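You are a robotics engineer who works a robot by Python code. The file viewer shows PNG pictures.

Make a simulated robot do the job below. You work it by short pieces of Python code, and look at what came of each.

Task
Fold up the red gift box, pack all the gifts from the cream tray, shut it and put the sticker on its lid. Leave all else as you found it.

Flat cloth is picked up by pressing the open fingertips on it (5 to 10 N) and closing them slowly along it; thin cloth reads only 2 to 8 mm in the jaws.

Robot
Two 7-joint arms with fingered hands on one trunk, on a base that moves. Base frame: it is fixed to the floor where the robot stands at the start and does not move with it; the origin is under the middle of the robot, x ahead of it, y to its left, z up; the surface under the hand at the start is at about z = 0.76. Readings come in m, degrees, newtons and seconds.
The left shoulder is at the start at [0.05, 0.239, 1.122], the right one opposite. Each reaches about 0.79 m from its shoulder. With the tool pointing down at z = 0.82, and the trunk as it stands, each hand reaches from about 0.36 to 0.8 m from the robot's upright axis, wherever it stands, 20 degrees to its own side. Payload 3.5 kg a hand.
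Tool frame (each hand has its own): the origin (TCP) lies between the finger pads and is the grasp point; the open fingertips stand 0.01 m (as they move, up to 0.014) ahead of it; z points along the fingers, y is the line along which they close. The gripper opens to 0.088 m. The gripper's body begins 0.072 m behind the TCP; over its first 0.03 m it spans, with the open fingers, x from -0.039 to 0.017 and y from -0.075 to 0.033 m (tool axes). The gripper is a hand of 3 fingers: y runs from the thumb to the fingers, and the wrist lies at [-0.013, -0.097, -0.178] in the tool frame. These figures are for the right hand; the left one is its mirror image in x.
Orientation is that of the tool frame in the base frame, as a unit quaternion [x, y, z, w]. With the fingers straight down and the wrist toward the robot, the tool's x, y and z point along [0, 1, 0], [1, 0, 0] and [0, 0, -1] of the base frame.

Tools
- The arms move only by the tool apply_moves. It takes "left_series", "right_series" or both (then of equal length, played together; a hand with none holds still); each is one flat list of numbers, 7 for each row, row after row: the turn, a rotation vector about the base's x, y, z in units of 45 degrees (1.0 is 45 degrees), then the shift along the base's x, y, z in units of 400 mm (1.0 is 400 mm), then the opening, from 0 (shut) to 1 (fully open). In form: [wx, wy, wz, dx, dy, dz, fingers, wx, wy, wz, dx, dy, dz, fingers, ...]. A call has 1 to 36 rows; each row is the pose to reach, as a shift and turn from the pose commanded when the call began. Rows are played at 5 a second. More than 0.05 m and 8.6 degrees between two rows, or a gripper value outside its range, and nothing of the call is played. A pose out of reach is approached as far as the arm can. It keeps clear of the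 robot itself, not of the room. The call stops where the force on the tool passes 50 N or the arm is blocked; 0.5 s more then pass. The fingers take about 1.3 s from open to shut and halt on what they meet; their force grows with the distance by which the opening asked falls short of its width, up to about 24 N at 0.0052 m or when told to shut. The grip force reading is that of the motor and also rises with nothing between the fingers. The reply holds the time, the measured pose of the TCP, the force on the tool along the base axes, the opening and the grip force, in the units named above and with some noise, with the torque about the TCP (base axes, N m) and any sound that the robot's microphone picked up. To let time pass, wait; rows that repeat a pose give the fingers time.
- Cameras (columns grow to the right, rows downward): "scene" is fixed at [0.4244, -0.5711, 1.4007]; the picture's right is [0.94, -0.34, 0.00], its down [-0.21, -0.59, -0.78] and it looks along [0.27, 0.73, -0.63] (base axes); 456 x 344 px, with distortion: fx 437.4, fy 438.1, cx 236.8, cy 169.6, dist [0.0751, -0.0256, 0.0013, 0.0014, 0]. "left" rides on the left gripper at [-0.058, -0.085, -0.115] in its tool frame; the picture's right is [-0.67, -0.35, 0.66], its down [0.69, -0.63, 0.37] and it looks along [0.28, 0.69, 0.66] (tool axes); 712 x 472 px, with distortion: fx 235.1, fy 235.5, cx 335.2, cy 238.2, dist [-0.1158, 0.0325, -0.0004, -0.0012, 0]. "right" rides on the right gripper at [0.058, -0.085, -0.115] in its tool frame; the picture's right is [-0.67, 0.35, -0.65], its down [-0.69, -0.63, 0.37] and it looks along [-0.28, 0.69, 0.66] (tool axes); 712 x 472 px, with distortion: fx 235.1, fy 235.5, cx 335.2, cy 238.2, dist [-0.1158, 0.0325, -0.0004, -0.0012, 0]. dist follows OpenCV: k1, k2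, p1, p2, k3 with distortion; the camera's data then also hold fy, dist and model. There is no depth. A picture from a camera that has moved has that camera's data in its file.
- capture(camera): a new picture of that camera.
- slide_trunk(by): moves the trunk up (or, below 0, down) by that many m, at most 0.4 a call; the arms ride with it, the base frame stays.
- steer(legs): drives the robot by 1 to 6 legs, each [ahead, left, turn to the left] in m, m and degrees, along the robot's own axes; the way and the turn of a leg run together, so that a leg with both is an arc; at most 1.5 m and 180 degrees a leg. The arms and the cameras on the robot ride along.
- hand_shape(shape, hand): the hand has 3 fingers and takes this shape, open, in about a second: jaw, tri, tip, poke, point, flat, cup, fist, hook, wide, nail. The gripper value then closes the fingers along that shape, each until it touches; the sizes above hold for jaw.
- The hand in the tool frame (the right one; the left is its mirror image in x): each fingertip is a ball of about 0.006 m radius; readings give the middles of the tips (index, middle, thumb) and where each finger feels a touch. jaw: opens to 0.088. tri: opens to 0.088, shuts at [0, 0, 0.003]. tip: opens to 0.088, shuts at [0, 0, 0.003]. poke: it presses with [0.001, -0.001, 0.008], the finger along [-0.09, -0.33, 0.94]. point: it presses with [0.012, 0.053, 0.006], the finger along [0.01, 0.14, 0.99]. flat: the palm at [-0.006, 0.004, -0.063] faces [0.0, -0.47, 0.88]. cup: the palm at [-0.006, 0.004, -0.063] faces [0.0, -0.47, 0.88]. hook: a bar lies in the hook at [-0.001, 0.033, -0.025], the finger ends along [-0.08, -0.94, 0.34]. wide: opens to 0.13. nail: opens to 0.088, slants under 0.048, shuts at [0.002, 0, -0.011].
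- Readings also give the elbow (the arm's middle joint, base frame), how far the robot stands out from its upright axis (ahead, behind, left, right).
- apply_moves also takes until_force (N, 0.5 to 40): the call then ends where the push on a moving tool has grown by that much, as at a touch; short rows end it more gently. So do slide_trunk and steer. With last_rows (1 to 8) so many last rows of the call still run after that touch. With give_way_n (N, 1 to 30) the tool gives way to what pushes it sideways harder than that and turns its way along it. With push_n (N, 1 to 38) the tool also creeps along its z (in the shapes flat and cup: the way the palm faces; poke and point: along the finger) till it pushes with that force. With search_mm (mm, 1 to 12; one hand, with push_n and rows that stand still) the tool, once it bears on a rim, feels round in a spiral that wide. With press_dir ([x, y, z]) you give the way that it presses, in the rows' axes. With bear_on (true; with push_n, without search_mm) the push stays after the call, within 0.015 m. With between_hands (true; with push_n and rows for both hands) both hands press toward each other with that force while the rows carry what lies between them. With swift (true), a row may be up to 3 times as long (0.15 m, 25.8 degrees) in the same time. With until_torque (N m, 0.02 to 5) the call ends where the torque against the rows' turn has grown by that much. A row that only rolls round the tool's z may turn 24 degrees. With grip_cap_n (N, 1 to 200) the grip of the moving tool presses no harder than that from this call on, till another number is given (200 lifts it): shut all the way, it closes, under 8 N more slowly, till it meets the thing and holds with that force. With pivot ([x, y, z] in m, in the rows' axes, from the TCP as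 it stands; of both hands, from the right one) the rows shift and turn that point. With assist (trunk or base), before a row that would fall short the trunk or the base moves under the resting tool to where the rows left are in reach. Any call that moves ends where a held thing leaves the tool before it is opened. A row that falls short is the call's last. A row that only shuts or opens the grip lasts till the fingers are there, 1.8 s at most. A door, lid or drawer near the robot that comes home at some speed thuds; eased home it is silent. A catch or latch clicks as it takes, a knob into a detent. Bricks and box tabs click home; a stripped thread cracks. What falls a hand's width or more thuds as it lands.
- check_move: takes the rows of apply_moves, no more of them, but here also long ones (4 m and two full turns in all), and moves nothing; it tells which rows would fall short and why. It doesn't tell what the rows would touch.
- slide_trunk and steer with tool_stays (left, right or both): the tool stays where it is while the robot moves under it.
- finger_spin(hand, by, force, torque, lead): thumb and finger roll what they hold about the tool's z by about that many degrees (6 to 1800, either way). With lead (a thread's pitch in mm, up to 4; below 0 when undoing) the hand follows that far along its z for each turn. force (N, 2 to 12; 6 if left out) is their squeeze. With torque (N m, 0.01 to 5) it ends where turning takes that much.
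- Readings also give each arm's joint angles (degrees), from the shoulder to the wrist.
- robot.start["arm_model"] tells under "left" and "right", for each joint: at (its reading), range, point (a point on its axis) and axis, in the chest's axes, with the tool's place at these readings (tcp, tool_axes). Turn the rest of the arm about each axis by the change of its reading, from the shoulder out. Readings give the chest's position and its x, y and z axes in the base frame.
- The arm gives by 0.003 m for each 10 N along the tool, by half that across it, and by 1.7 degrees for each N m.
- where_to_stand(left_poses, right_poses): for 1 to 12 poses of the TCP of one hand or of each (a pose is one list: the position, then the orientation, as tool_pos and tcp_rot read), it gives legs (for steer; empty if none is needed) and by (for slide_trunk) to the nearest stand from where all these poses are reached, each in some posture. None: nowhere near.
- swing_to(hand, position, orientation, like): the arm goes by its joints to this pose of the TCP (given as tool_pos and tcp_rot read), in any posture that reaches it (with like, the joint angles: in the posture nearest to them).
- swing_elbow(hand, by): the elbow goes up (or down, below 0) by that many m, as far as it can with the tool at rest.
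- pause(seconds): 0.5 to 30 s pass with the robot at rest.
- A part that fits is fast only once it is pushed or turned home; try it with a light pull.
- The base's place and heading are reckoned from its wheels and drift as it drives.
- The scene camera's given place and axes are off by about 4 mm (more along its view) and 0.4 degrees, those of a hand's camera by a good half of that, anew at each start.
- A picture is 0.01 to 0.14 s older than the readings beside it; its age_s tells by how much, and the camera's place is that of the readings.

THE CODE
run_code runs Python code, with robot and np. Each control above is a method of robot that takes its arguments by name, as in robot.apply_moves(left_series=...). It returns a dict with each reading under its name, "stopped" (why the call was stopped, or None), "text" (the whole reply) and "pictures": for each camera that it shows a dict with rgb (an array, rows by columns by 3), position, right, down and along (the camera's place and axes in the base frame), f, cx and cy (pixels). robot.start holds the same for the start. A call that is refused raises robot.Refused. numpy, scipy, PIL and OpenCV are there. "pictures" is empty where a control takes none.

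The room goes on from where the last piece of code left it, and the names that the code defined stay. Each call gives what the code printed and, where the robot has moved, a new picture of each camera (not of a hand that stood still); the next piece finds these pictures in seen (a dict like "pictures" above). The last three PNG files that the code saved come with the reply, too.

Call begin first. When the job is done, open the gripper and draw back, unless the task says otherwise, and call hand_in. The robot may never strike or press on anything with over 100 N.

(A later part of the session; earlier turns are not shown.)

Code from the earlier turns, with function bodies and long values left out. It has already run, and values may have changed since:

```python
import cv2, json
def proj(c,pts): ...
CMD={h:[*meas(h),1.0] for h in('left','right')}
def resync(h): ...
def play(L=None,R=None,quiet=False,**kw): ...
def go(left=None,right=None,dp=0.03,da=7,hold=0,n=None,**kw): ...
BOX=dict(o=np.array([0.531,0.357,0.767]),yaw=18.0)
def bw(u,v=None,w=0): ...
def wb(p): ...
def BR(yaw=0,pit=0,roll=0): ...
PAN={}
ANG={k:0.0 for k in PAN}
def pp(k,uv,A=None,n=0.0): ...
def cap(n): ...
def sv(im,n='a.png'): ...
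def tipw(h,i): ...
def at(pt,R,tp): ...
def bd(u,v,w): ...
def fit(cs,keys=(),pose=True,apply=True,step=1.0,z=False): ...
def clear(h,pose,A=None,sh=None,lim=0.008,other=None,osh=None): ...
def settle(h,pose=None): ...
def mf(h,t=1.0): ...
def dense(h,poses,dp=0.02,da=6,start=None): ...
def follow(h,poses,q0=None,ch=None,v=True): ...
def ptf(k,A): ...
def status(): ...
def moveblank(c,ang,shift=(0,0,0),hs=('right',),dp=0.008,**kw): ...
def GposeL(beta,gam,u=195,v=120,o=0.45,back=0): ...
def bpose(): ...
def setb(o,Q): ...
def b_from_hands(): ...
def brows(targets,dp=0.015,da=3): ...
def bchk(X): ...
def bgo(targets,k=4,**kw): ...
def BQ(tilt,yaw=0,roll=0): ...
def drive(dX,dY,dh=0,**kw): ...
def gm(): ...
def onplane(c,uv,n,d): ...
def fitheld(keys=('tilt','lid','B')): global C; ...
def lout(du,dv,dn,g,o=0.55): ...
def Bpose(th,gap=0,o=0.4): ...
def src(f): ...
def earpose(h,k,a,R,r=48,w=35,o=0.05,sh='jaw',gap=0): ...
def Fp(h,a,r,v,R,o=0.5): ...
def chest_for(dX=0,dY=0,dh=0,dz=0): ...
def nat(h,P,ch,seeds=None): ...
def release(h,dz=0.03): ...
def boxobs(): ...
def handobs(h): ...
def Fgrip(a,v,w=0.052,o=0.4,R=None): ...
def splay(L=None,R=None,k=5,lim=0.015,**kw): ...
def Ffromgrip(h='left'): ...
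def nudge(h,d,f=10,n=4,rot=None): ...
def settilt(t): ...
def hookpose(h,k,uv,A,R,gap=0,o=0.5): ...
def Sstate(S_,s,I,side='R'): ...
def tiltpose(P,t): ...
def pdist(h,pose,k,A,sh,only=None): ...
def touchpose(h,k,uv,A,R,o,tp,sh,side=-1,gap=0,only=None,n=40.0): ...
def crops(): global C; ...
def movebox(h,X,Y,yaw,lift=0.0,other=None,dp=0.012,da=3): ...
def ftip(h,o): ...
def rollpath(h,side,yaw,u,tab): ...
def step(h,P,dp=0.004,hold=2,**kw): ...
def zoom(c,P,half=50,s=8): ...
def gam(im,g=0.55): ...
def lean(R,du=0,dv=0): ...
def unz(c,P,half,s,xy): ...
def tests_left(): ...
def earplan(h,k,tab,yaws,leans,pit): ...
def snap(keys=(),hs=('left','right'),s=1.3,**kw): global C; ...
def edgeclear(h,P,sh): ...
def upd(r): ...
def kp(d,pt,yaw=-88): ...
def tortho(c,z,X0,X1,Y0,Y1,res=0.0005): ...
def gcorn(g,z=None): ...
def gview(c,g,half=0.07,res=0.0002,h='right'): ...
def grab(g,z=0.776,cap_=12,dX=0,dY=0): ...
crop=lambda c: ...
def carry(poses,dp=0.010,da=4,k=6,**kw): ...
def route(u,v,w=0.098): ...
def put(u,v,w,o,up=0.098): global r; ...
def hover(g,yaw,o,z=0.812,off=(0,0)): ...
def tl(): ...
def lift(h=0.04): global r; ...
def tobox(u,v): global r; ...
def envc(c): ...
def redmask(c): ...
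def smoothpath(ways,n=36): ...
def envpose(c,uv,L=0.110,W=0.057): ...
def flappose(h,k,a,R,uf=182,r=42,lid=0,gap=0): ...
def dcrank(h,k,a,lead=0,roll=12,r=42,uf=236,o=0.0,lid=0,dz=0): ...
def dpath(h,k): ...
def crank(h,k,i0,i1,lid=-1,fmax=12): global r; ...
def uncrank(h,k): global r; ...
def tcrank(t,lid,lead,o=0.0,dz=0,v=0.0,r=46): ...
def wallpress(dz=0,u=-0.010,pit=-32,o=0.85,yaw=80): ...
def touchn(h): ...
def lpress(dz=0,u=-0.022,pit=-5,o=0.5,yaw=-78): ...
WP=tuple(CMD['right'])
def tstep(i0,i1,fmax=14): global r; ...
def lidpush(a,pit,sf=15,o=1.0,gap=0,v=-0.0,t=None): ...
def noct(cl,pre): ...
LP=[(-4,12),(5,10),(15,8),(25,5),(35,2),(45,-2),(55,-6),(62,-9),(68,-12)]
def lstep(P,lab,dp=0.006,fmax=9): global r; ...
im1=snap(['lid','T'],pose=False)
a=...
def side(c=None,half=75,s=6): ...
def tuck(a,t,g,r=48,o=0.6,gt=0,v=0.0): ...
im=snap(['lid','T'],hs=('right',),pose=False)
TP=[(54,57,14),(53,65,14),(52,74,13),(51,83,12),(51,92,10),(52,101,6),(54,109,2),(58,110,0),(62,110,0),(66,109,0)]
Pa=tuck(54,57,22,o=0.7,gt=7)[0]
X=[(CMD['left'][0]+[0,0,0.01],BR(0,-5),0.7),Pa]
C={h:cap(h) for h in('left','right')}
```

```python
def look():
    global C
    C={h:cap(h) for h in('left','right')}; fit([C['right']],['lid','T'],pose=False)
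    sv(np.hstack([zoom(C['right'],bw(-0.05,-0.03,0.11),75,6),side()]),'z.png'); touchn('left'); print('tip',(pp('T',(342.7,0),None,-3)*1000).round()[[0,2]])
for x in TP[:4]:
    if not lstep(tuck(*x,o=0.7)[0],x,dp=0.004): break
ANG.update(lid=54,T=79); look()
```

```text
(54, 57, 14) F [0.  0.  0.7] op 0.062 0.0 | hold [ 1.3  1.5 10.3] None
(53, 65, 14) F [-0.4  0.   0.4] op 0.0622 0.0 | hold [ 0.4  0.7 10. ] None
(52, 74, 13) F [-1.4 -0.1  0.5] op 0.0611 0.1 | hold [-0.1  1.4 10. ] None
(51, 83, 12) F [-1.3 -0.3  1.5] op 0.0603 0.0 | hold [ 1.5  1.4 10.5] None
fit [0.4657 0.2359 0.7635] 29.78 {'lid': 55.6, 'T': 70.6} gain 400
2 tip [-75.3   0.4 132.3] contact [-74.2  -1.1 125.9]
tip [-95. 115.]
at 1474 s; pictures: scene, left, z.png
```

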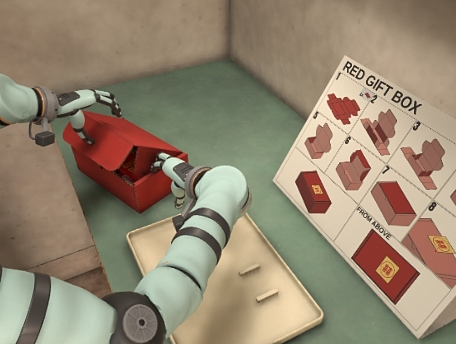

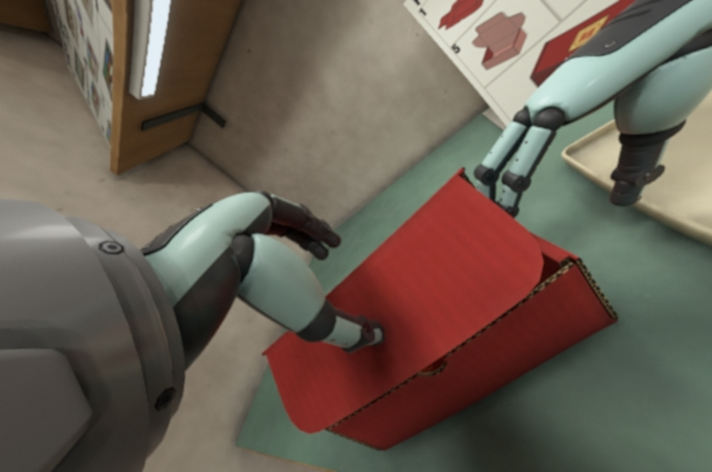

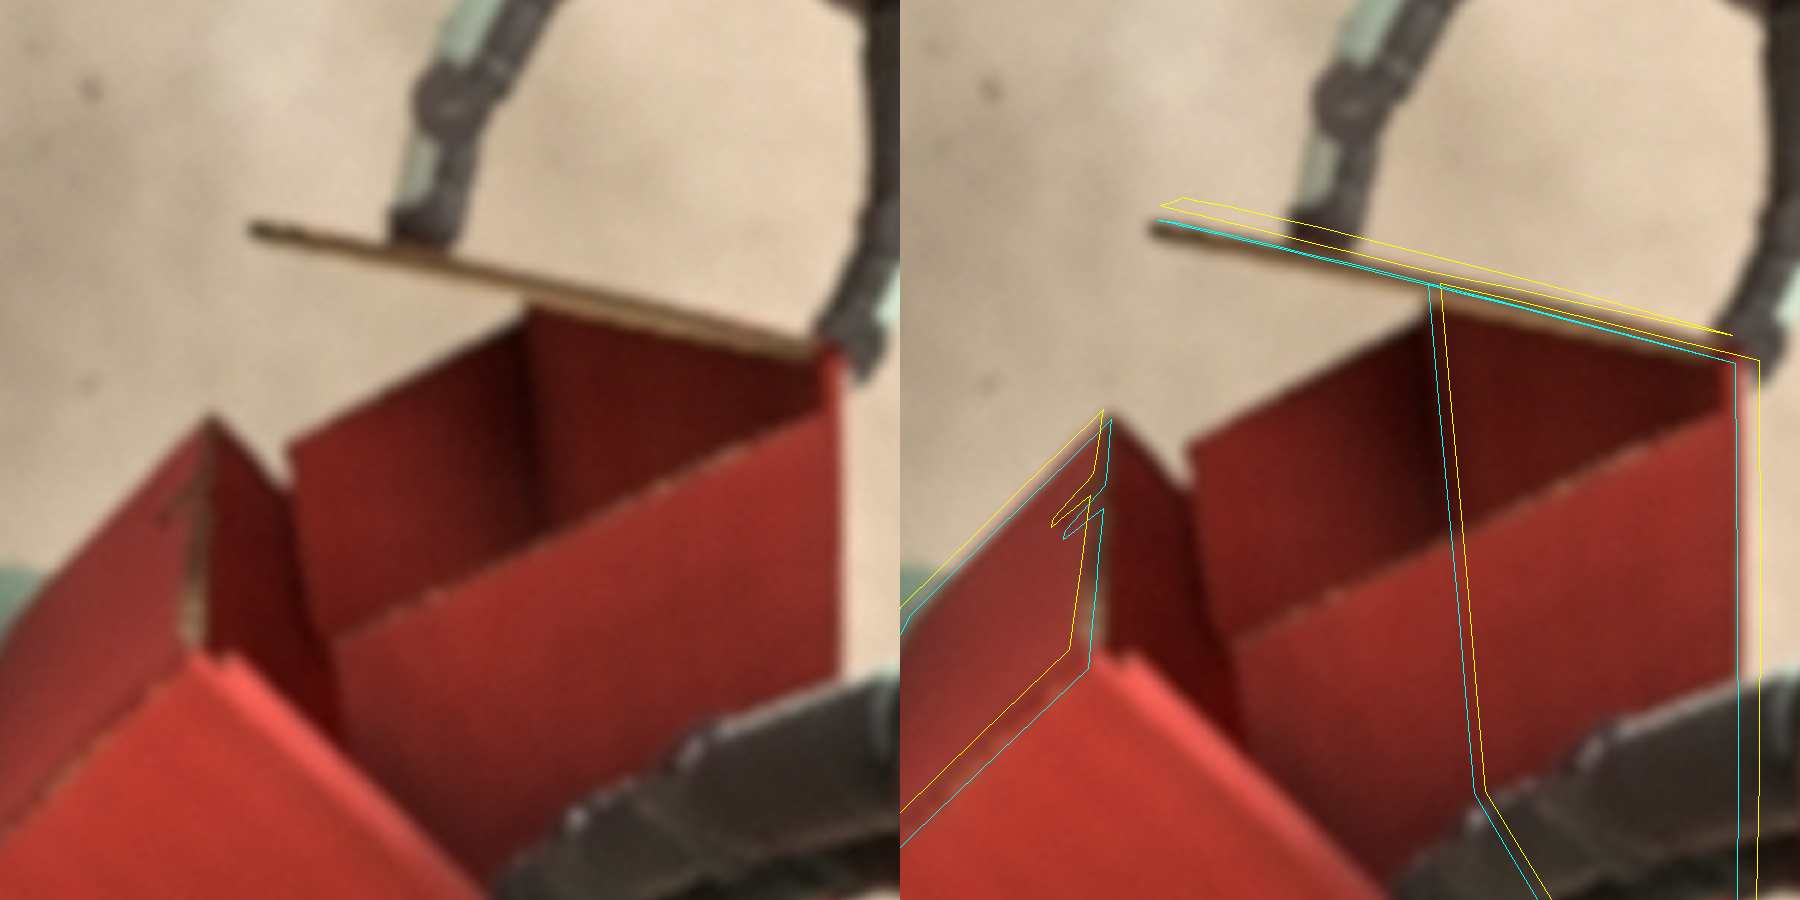

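```python
TP2=[(55,79,20),(54,88,17),(54,97,12),(54,105,7)]
for x in TP2:
    P,A,pit,sf=tuck(*x,o=0.7,r=39); print(pit,sf,noct(clear('left',P,A,'jaw',other=WP,lim=0.004),('T:thumb','lid:index','lid:middle')))
    if not lstep(P,x,dp=0.004,fmax=11): break
ANG.update(lid=56,T=98); look()
```

```text
-26.0 20 {}
(55, 79, 20) F [-0.9  0.2  0.9] op 0.0621 0.0 | hold [ 0.1  1.1 10.2] None
-23.5 28 {}
(54, 88, 17) F [-2.6  0.5  1.1] op 0.0623 0.1 | hold [ 0.9  1.  10. ] None
-18.5 39 {}
(54, 97, 12) F [-3.1  1.2  1.1] op 0.0605 0.1 | hold [ 0.1  1.3 11.1] None
-12.5 51 {}
(54, 105, 7) F [-3.8  0.4  1.7] op 0.0598 0.1 | hold [ 1.1 -0.1 10.2] None
fit [0.4657 0.2359 0.7635] 29.78 {'lid': 55.9, 'T': 96.2} gain 6
2 tip [-61.2   0.4 122.3] contact [-57.8   0.  119. ]
tip [-74.  94.]
at 1478 s; pictures: scene, left, z.png
```

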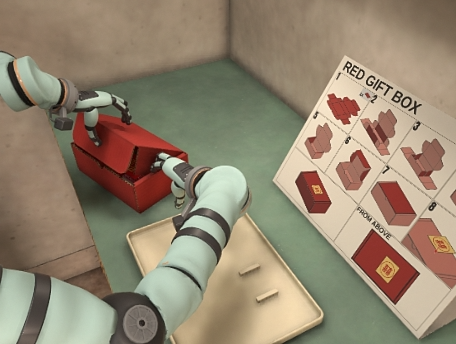

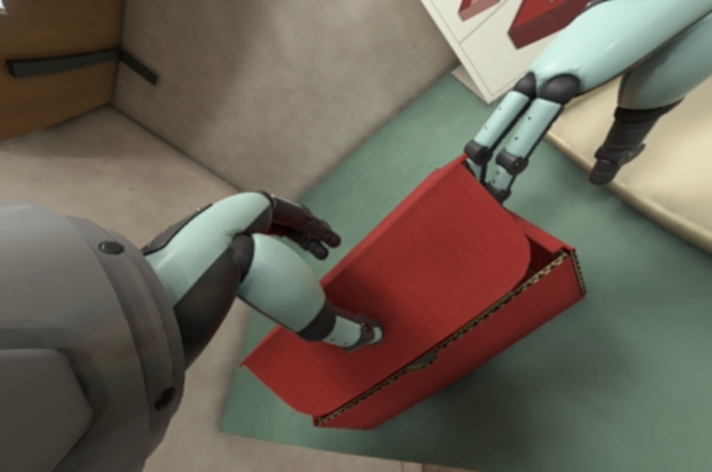

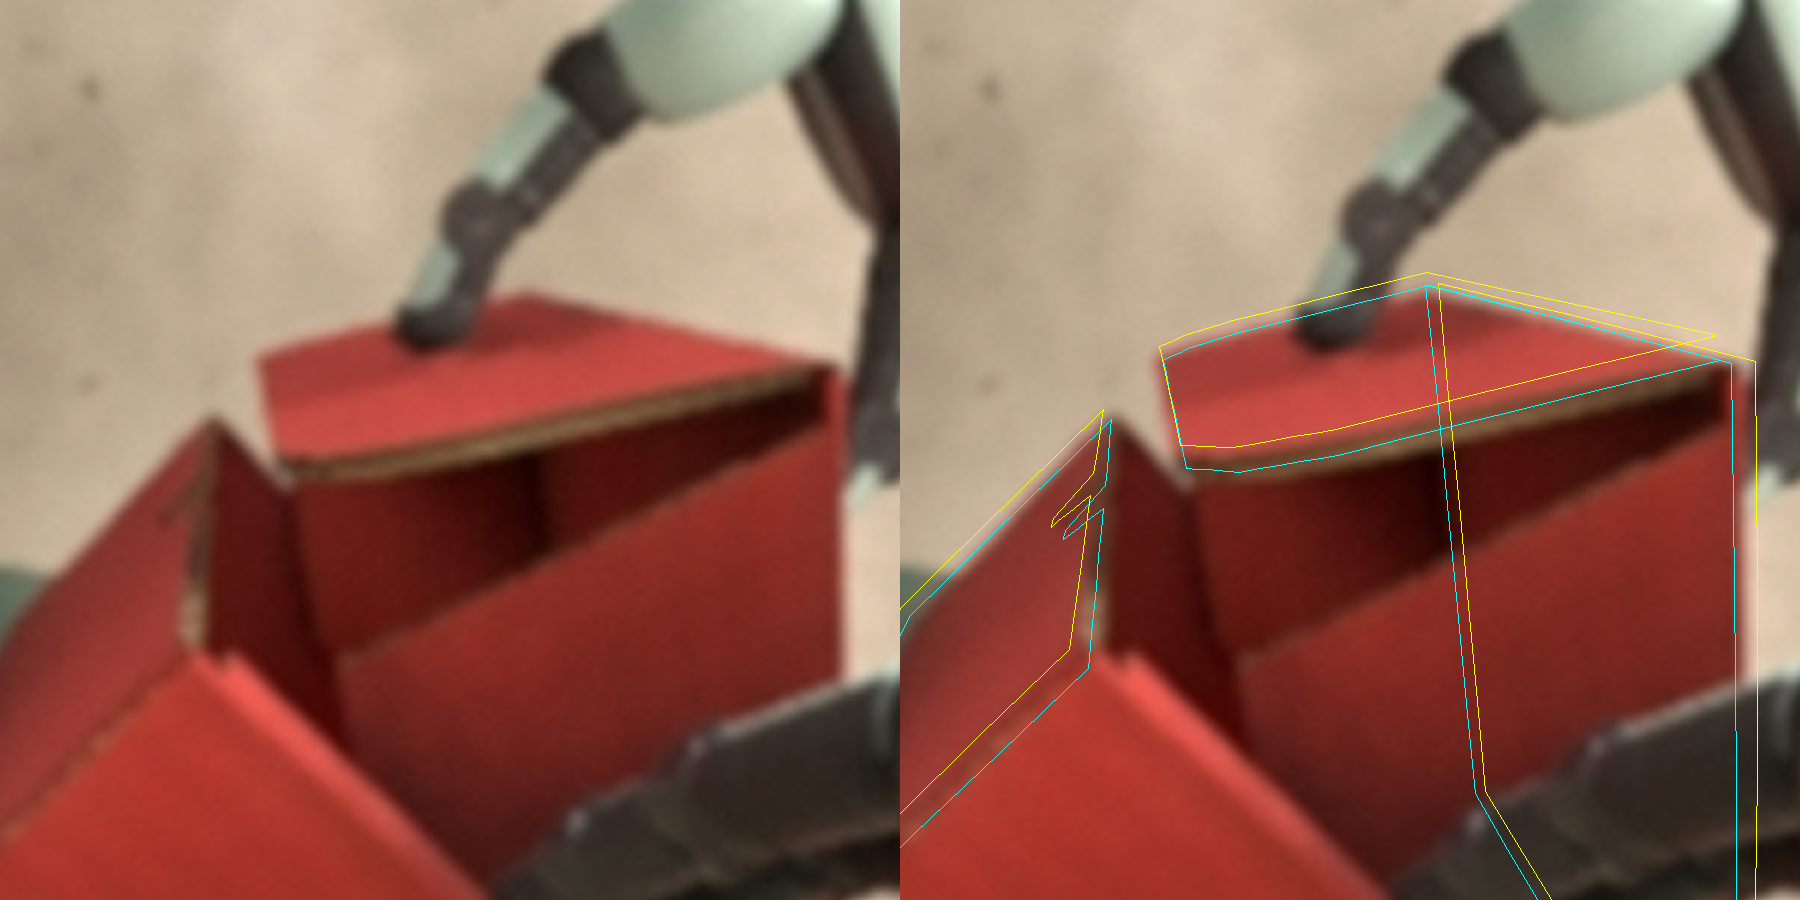

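```python
TP3=[(56,101,5),(56.5,106,2),(59,107,0),(61,107,-1)]
for x in TP3:
    P,A,pit,sf=tuck(*x,o=0.7,r=36,gt=-4.3); print(pit,sf,noct(clear('left',P,A,'jaw',other=WP,lim=0.002),('T:thumb','lid:index','lid:middle')))
    if not lstep(P,x,dp=0.003,fmax=12): break
ANG.update(lid=61,T=106); look()
```

```text
-8.0 58 {}
(56, 101, 5) F [-3.4  0.8  1.2] op 0.0619 0.1 | hold [1.9 0.3 9.3] None
-5.5 64 {}
(56.5, 106, 2) F [-3.8 -0.2  1.4] op 0.0607 0.0 | hold [-0.4 -0.7  9.1] None
-5.5 66 {}
(59, 107, 0) F [-4.8  0.9  1.7] op 0.0616 0.1 | hold [1.  0.8 8.4] None
-7.0 67 {}
(61, 107, -1) F [-2.6  0.5  0.9] op 0.06 0.1 | hold [ 0.5 -0.2  9.5] None
fit [0.4657 0.2359 0.7635] 29.78 {'lid': 61.4, 'T': 108.3} gain 44
2 tip [-6.020e+01  1.000e-01  1.049e+02] contact [-55.4  -0.4 102. ]
tip [-63.  75.]
at 1482 s; pictures: scene, left, z.png
```

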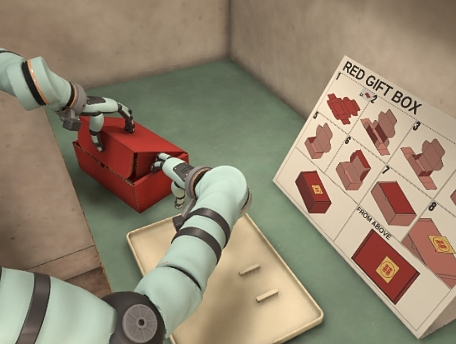

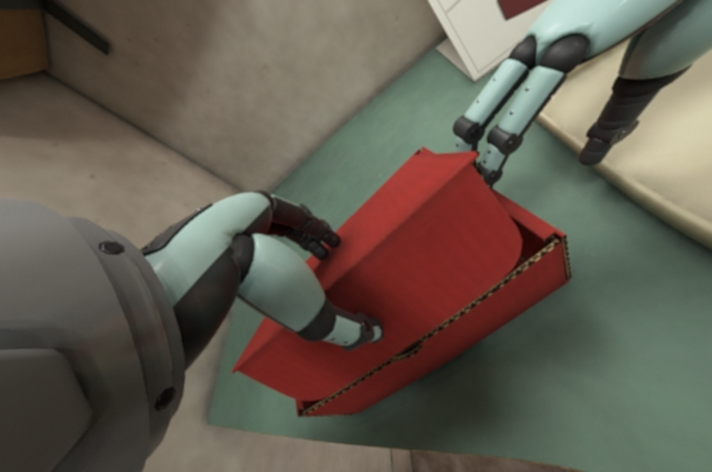

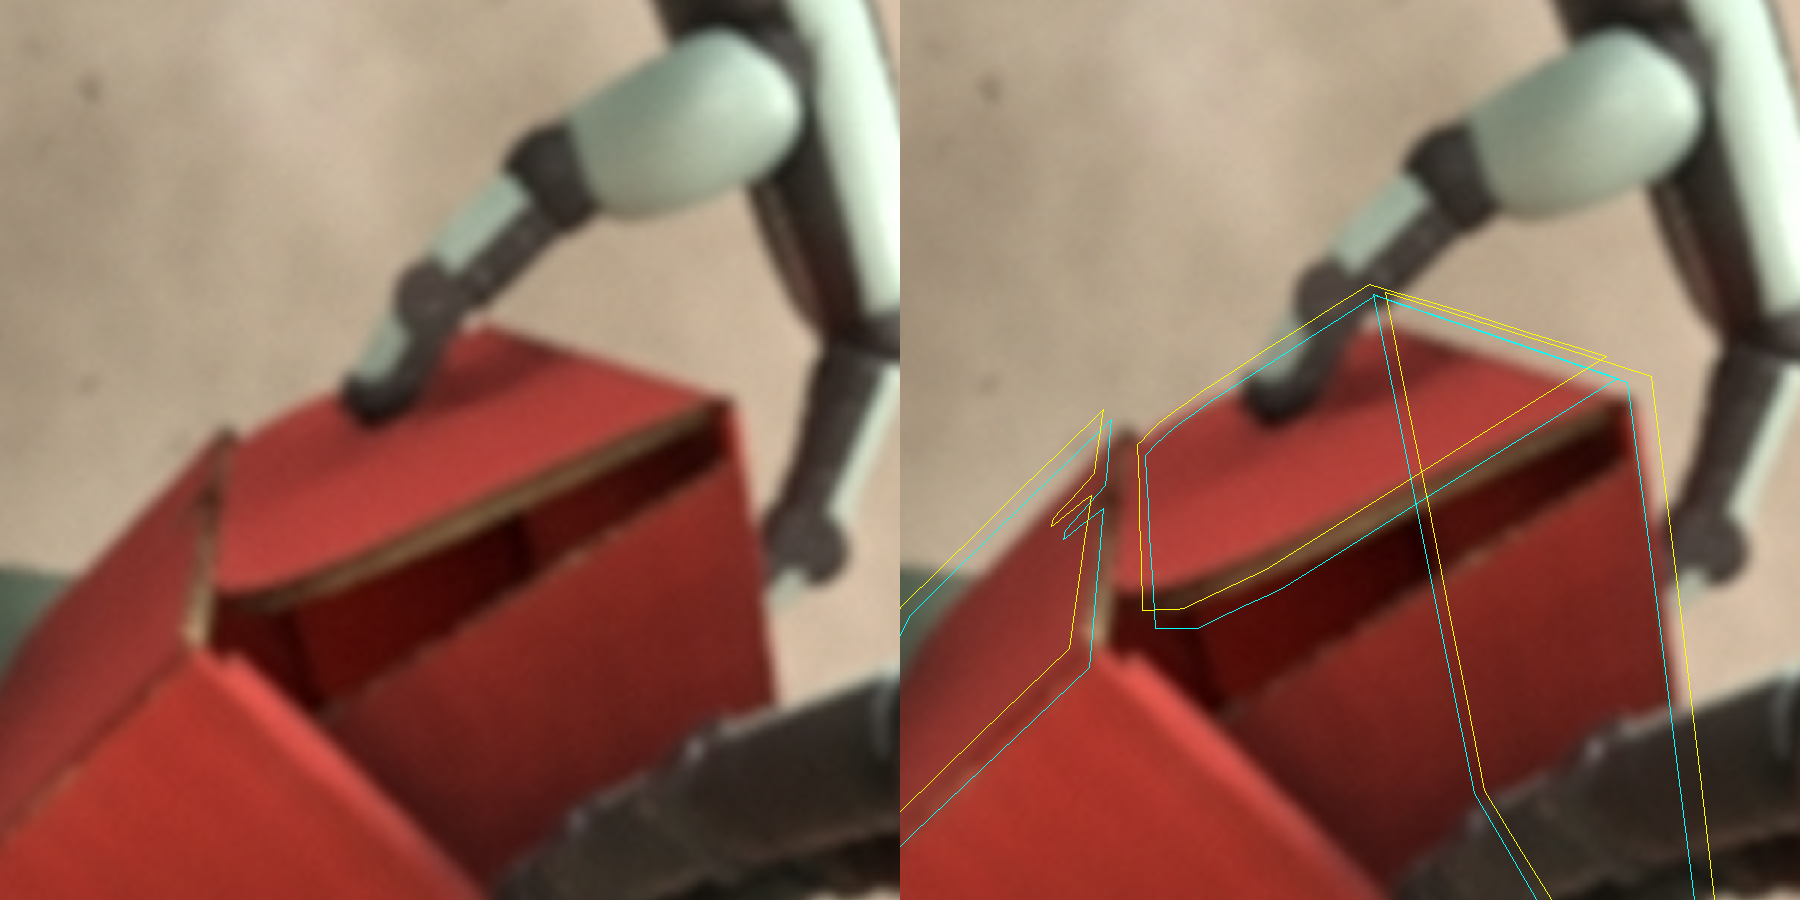

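```python
cs=cap('scene')
sv(np.vstack([np.hstack([gam(zoom(C['left'],bw(-0.068,v,0.075),50,6),0.7) for v in(0.085,0.0,-0.085)]),np.hstack([gam(zoom(cs,bw(-0.068,v,0.075),30,10),0.7) for v in(0.085,0.0,-0.085)])]),'z.png')
```

```text
at 1482 s; pictures: z.png
```

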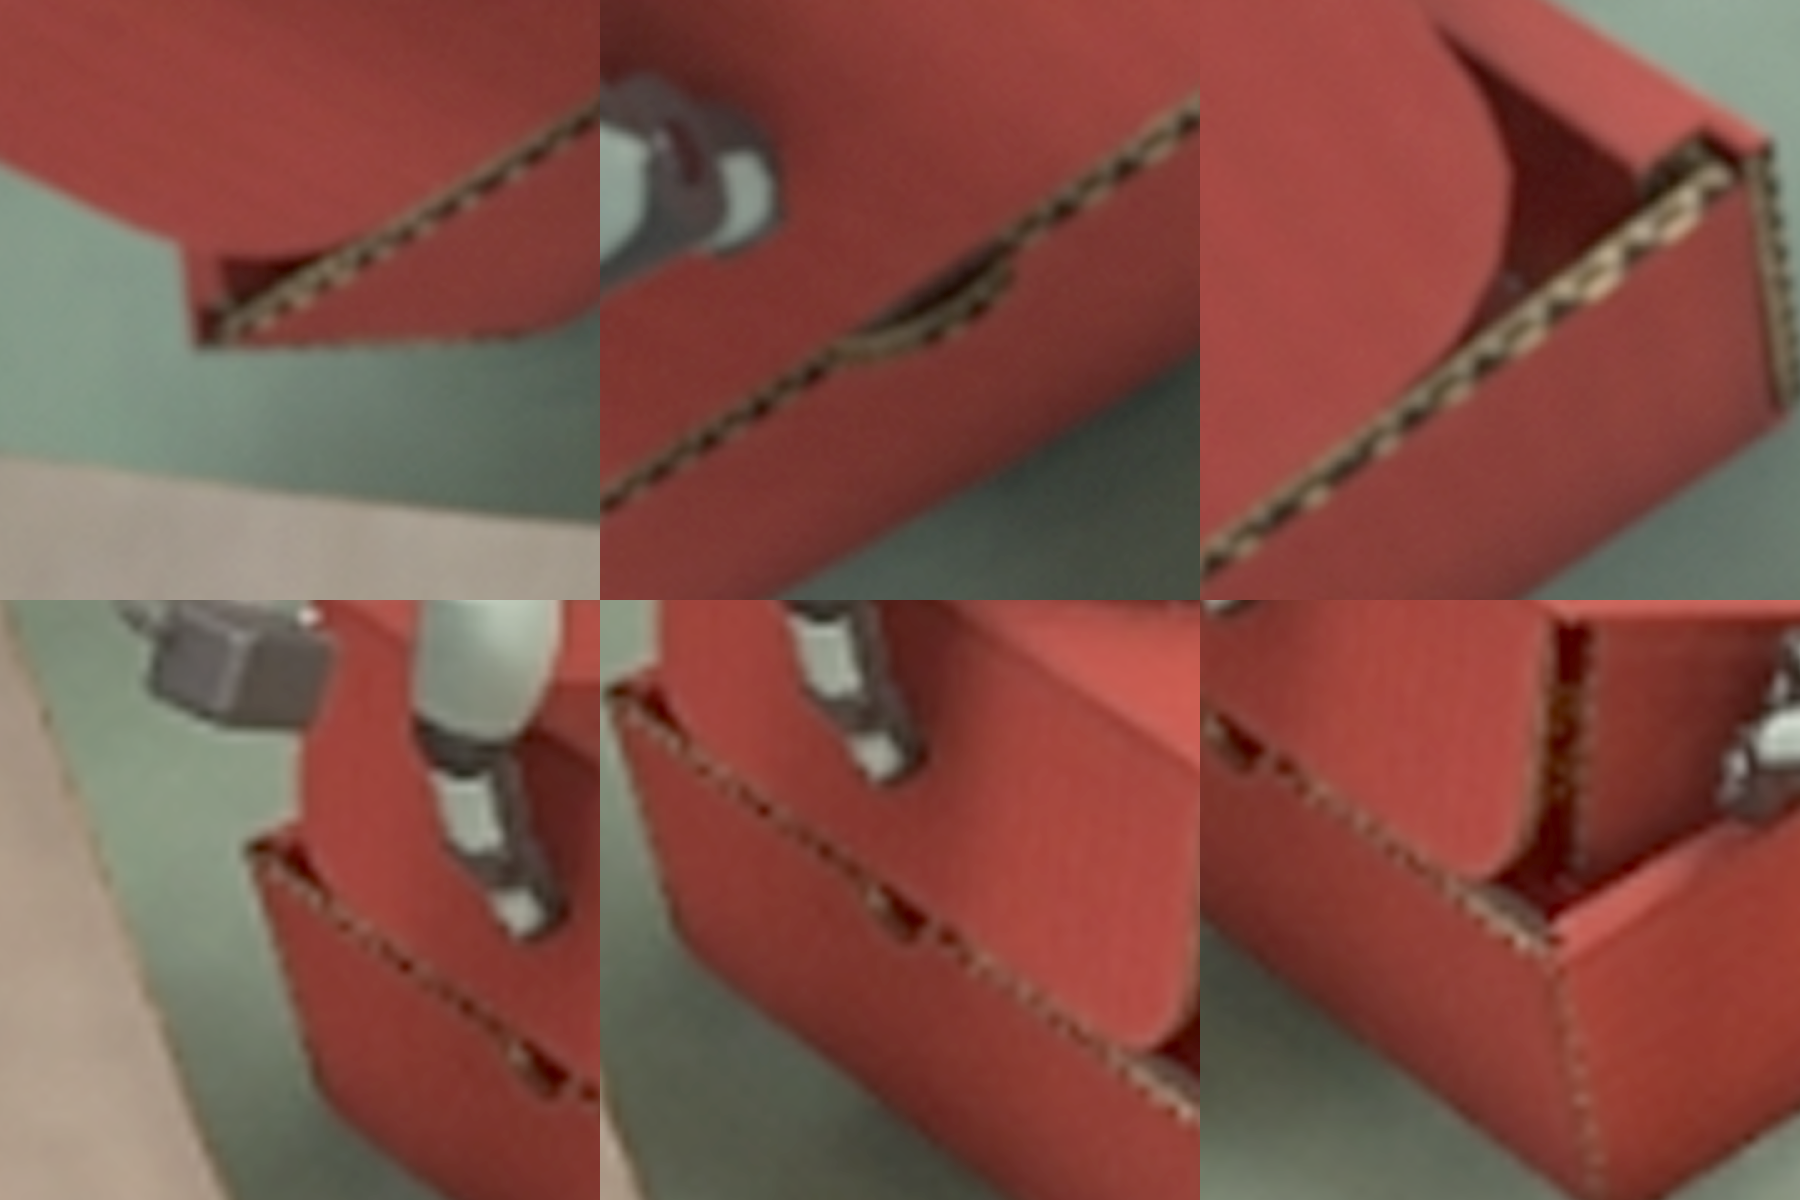

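```python
BOX['o']=BOX['o']+bd(0.002,0,0); BOX['yaw']-=1.0
for x in [(61.5,107,-1),(63.5,107,-1.5),(66,106.5,-1.5)]:
    P,A,pit,sf=tuck(*x,o=0.7,r=36,gt=-4.3)
    if not lstep(P,x,dp=0.002,fmax=8): break
ANG.update(lid=66,T=104); look(); sv(np.hstack([gam(zoom(C['left'],bw(-0.068,v,0.075),50,6),0.7) for v in(0.085,0.0,-0.085)]),'z2.png')
```

```text
(61.5, 107, -1) F [-2.   0.2  2. ] op 0.0619 0.1 | hold [-0.2 -1.2 10.1] None
(63.5, 107, -1.5) F [-4.1  0.3  2.4] op 0.0599 0.0 | hold [-0.6  0.1 10. ] None
(66, 106.5, -1.5) F [-3.9  1.2  1.4] op 0.0627 0.0 | hold [ 1.1 -0.  10.1] None
fit [0.4674 0.2369 0.7635] 28.78 {'lid': 66.3, 'T': 107.8} gain 28
2 tip [-61.7  -1.6  93.5] contact [-58.1  -1.8  92.1]
tip [-63.  64.]
at 1484 s; pictures: scene, left, z.png, z2.png
```

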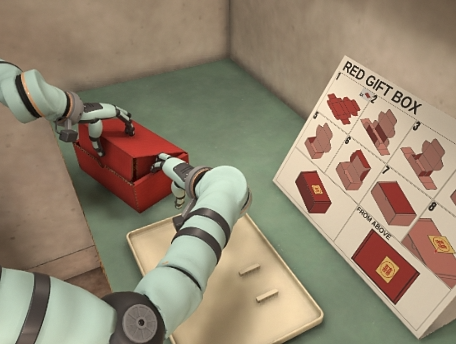

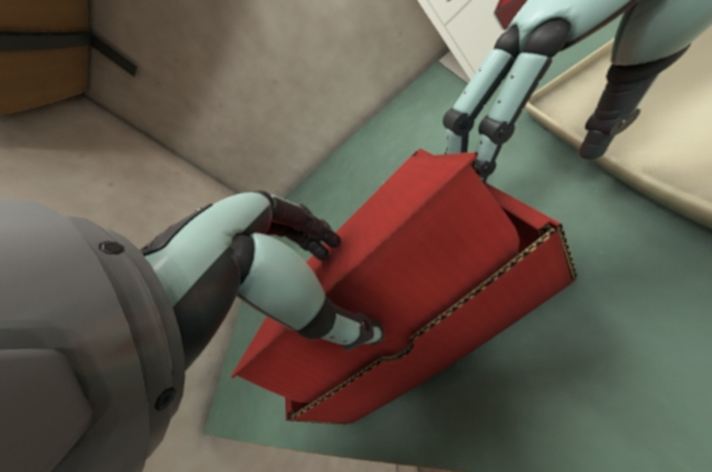

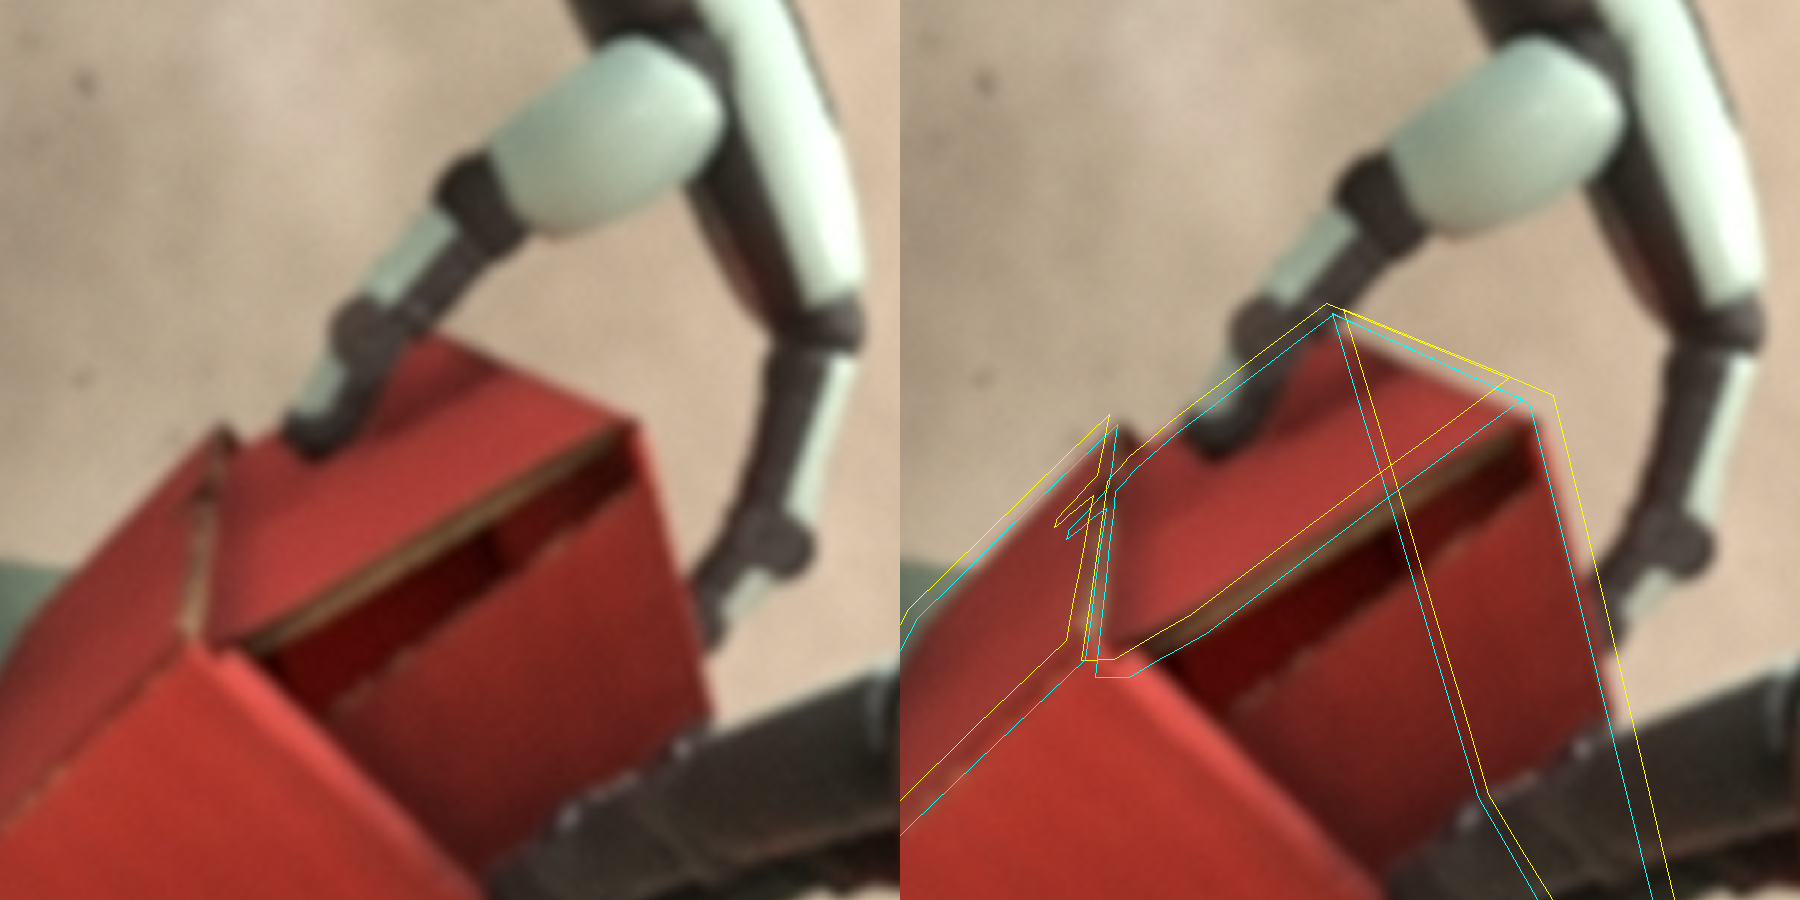

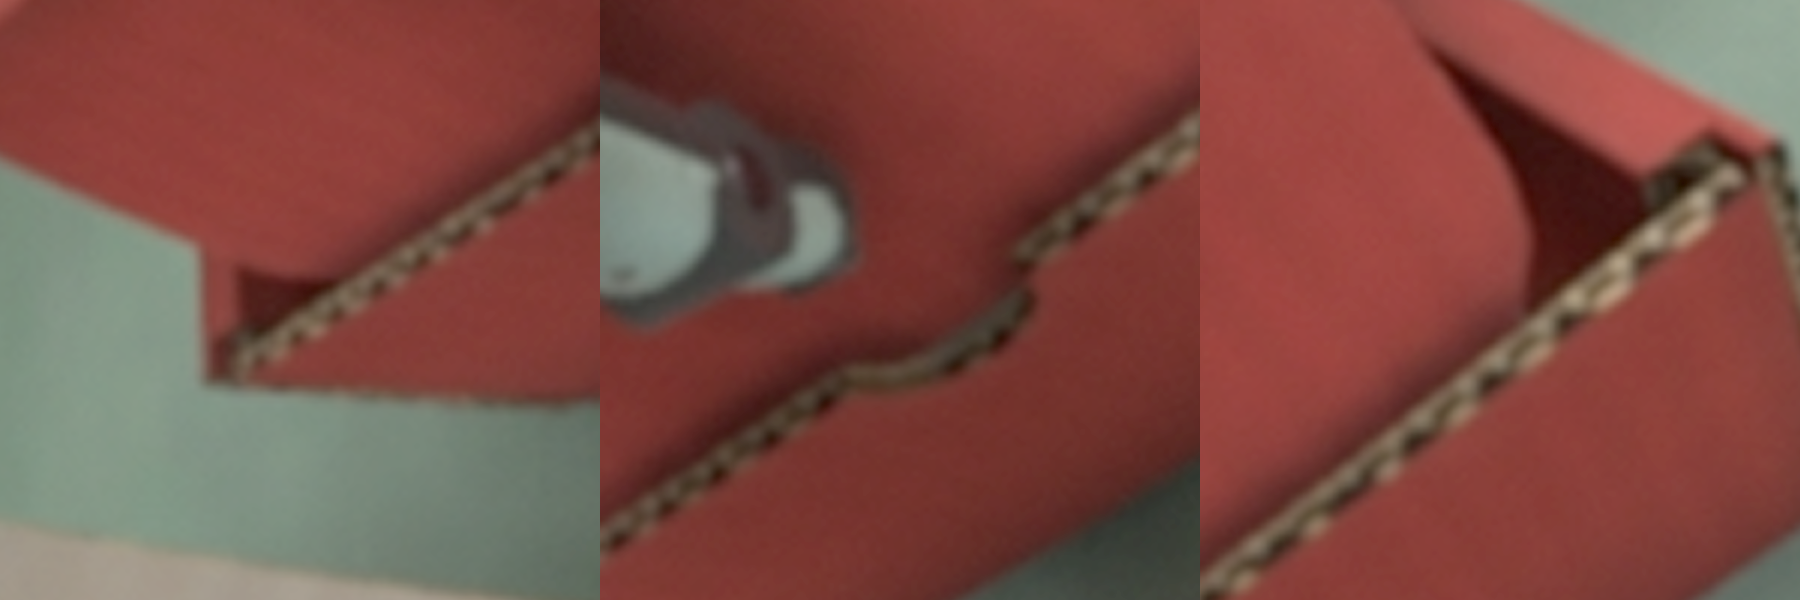

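```python
P,A,pit,sf=tuck(69.5,105,-1.5,o=0.7,r=36,gt=-4.3); print(pit,sf); lstep(P,69.5,dp=0.003,fmax=9)
for a,p_,sf_ in[(70,-10,50),(71,-8,32),(75,-8,28),(78,-8,28)]:
    P,A=lidpush(a,p_,sf=sf_,o=0.7,gap=-1.5,t=100); print(noct(clear('left',P,A,'jaw',other=WP,lim=0.002),('lid:index','lid:middle')))
    if not lstep(P,a,dp=0.004,fmax=9): break
ANG.update(lid=a,T=97); look()
```

```text
-15.0 66
69.5 F [-2.2 -0.9  0.3] op 0.0607 0.0 | hold [ 0.6 -0.4 10. ] None
{}
70 F [ 0.6 -0.2  0.9] op 0.0605 0.1 | hold [-1.3 -0.7  9.4] None
{}
71 F [-0.3  0.7  0.9] op 0.0601 0.1 | hold [ 1.4 -0.1  9.4] None
{}
75 F [0.1 0.5 1.8] op 0.0594 0.1 | hold [ 0.3 -0.7  9.9] None
{}
78 F [ 0.6 -0.2  1.6] op 0.0603 0.1 | hold [ 1.   0.1 10.7] None
fit [0.4674 0.2369 0.7635] 28.78 {'lid': 77.2, 'T': 107.7} gain 113
1 tip [-32.3   5.8 102.8] contact [-30.8   4.9  96.6]
tip [-59.  39.]
at 1490 s; pictures: scene, left, z.png
```

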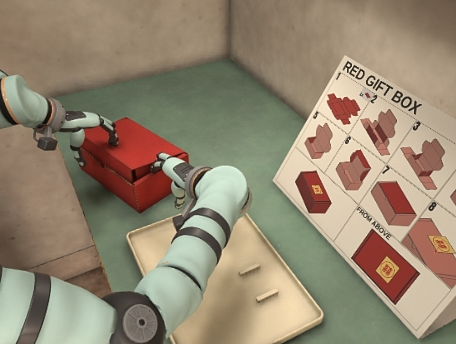

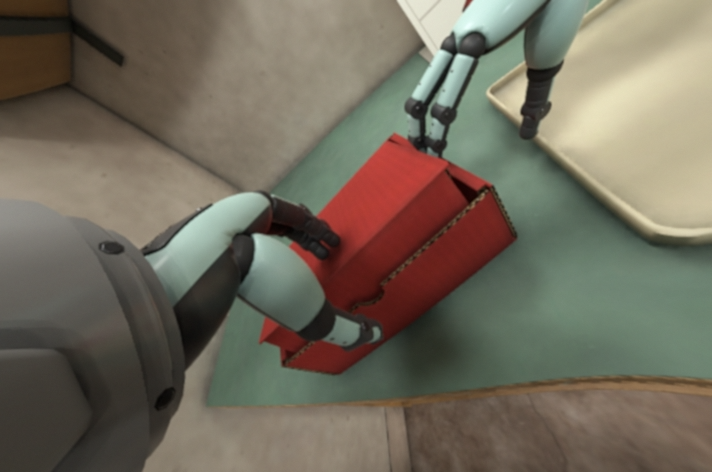

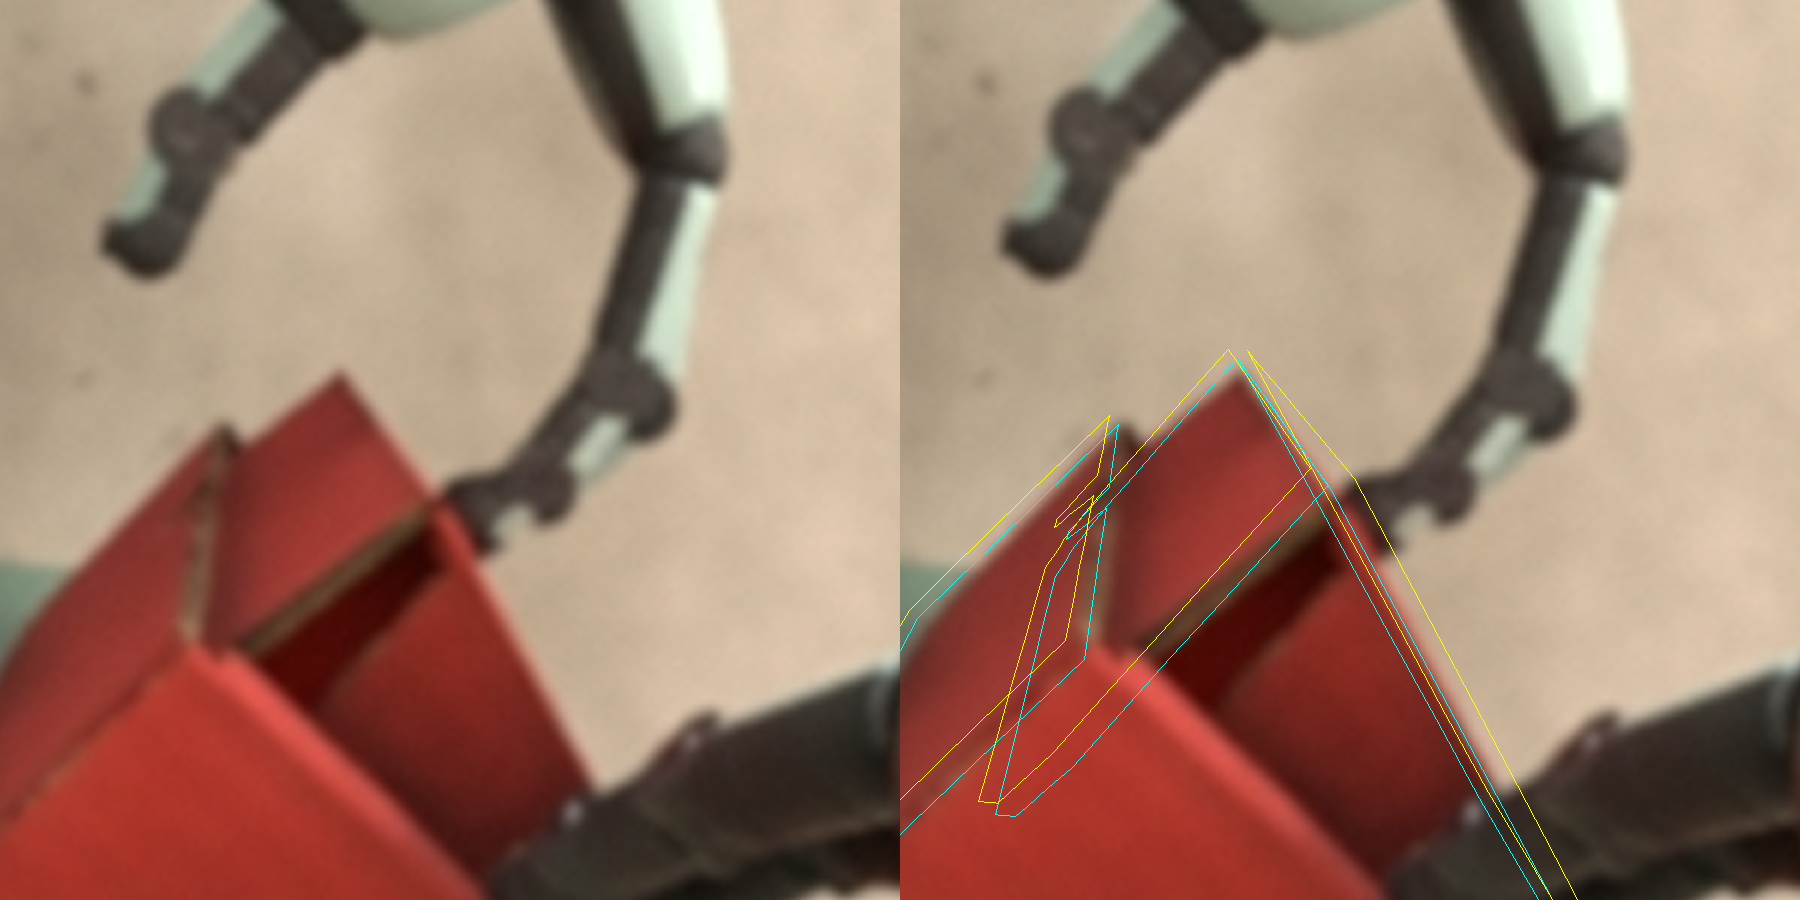

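```python
r=play(R=[tuple(CMD['right'])]*5,push_n=1.0,press_dir=[0,0,-1],quiet=True); resync('right')
r=go(right=(CMD['right'][0]+[0,0,0.006],None,None),dp=0.003,quiet=True)
r=go(right=(CMD['right'][0]+bd(0,-0.02,0.02),None,None),dp=0.008,quiet=True)
for a in (81,84,86,88,89.5,91):
    P,A=lidpush(a,-8,sf=26,o=0.7,gap=-1.5,t=92)
    ok=lstep(P,a,dp=0.002,fmax=7); print('   ',(wb(tipw('left',0))*1000).round(1),mf('left',0.5))
    if not ok: break
ANG.update(lid=a,T=91); look()
```

```text
81 F [ 1.1 -0.4  1.6] op 0.0605 0.2 | hold [-1.  -0.1 -0.3] None
    [-36.   -8.9  97.5] [ 1.11 -0.27  1.3 ]
84 F [0.5 0.2 1.5] op 0.0599 0.0 | hold [-0.4  0.7  0.6] None
    [-36.4  -8.3  91.8] [-0.21  0.23  1.  ]
86 F [-0.2 -0.2  1.7] op 0.0608 0.0 | hold [-0.3 -0.3  0.3] None
    [-37.   -8.   88.1] [-0.59 -1.28  1.1 ]
88 F [ 0.4 -0.6  0.8] op 0.0605 0.0 | hold [-0.1  0.  -1.2] None
    [-36.6  -7.   84.6] [-0.56 -0.6   1.2 ]
89.5 F [-1.3  0.9  1.3] op 0.0597 0.0 | hold [-0.5 -0.1 -0.1] None
    [-37.5  -8.   81. ] [-0.53  0.07  2.  ]
91 F [-0.3  0.1  0.8] op 0.0606 0.1 | hold [-0.  -0.2  0.9] None
    [-38.6  -8.2  78.4] [ 0.84 -0.35  1.4 ]
fit [0.4674 0.2369 0.7635] 28.78 {'lid': 90.9, 'T': 95.1} gain 0
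1 tip [-38.8   6.1  77.9] contact [-36.5   3.7  72. ]
tip [-61.   8.]
at 1502 s; pictures: scene, right, left, z.png
```

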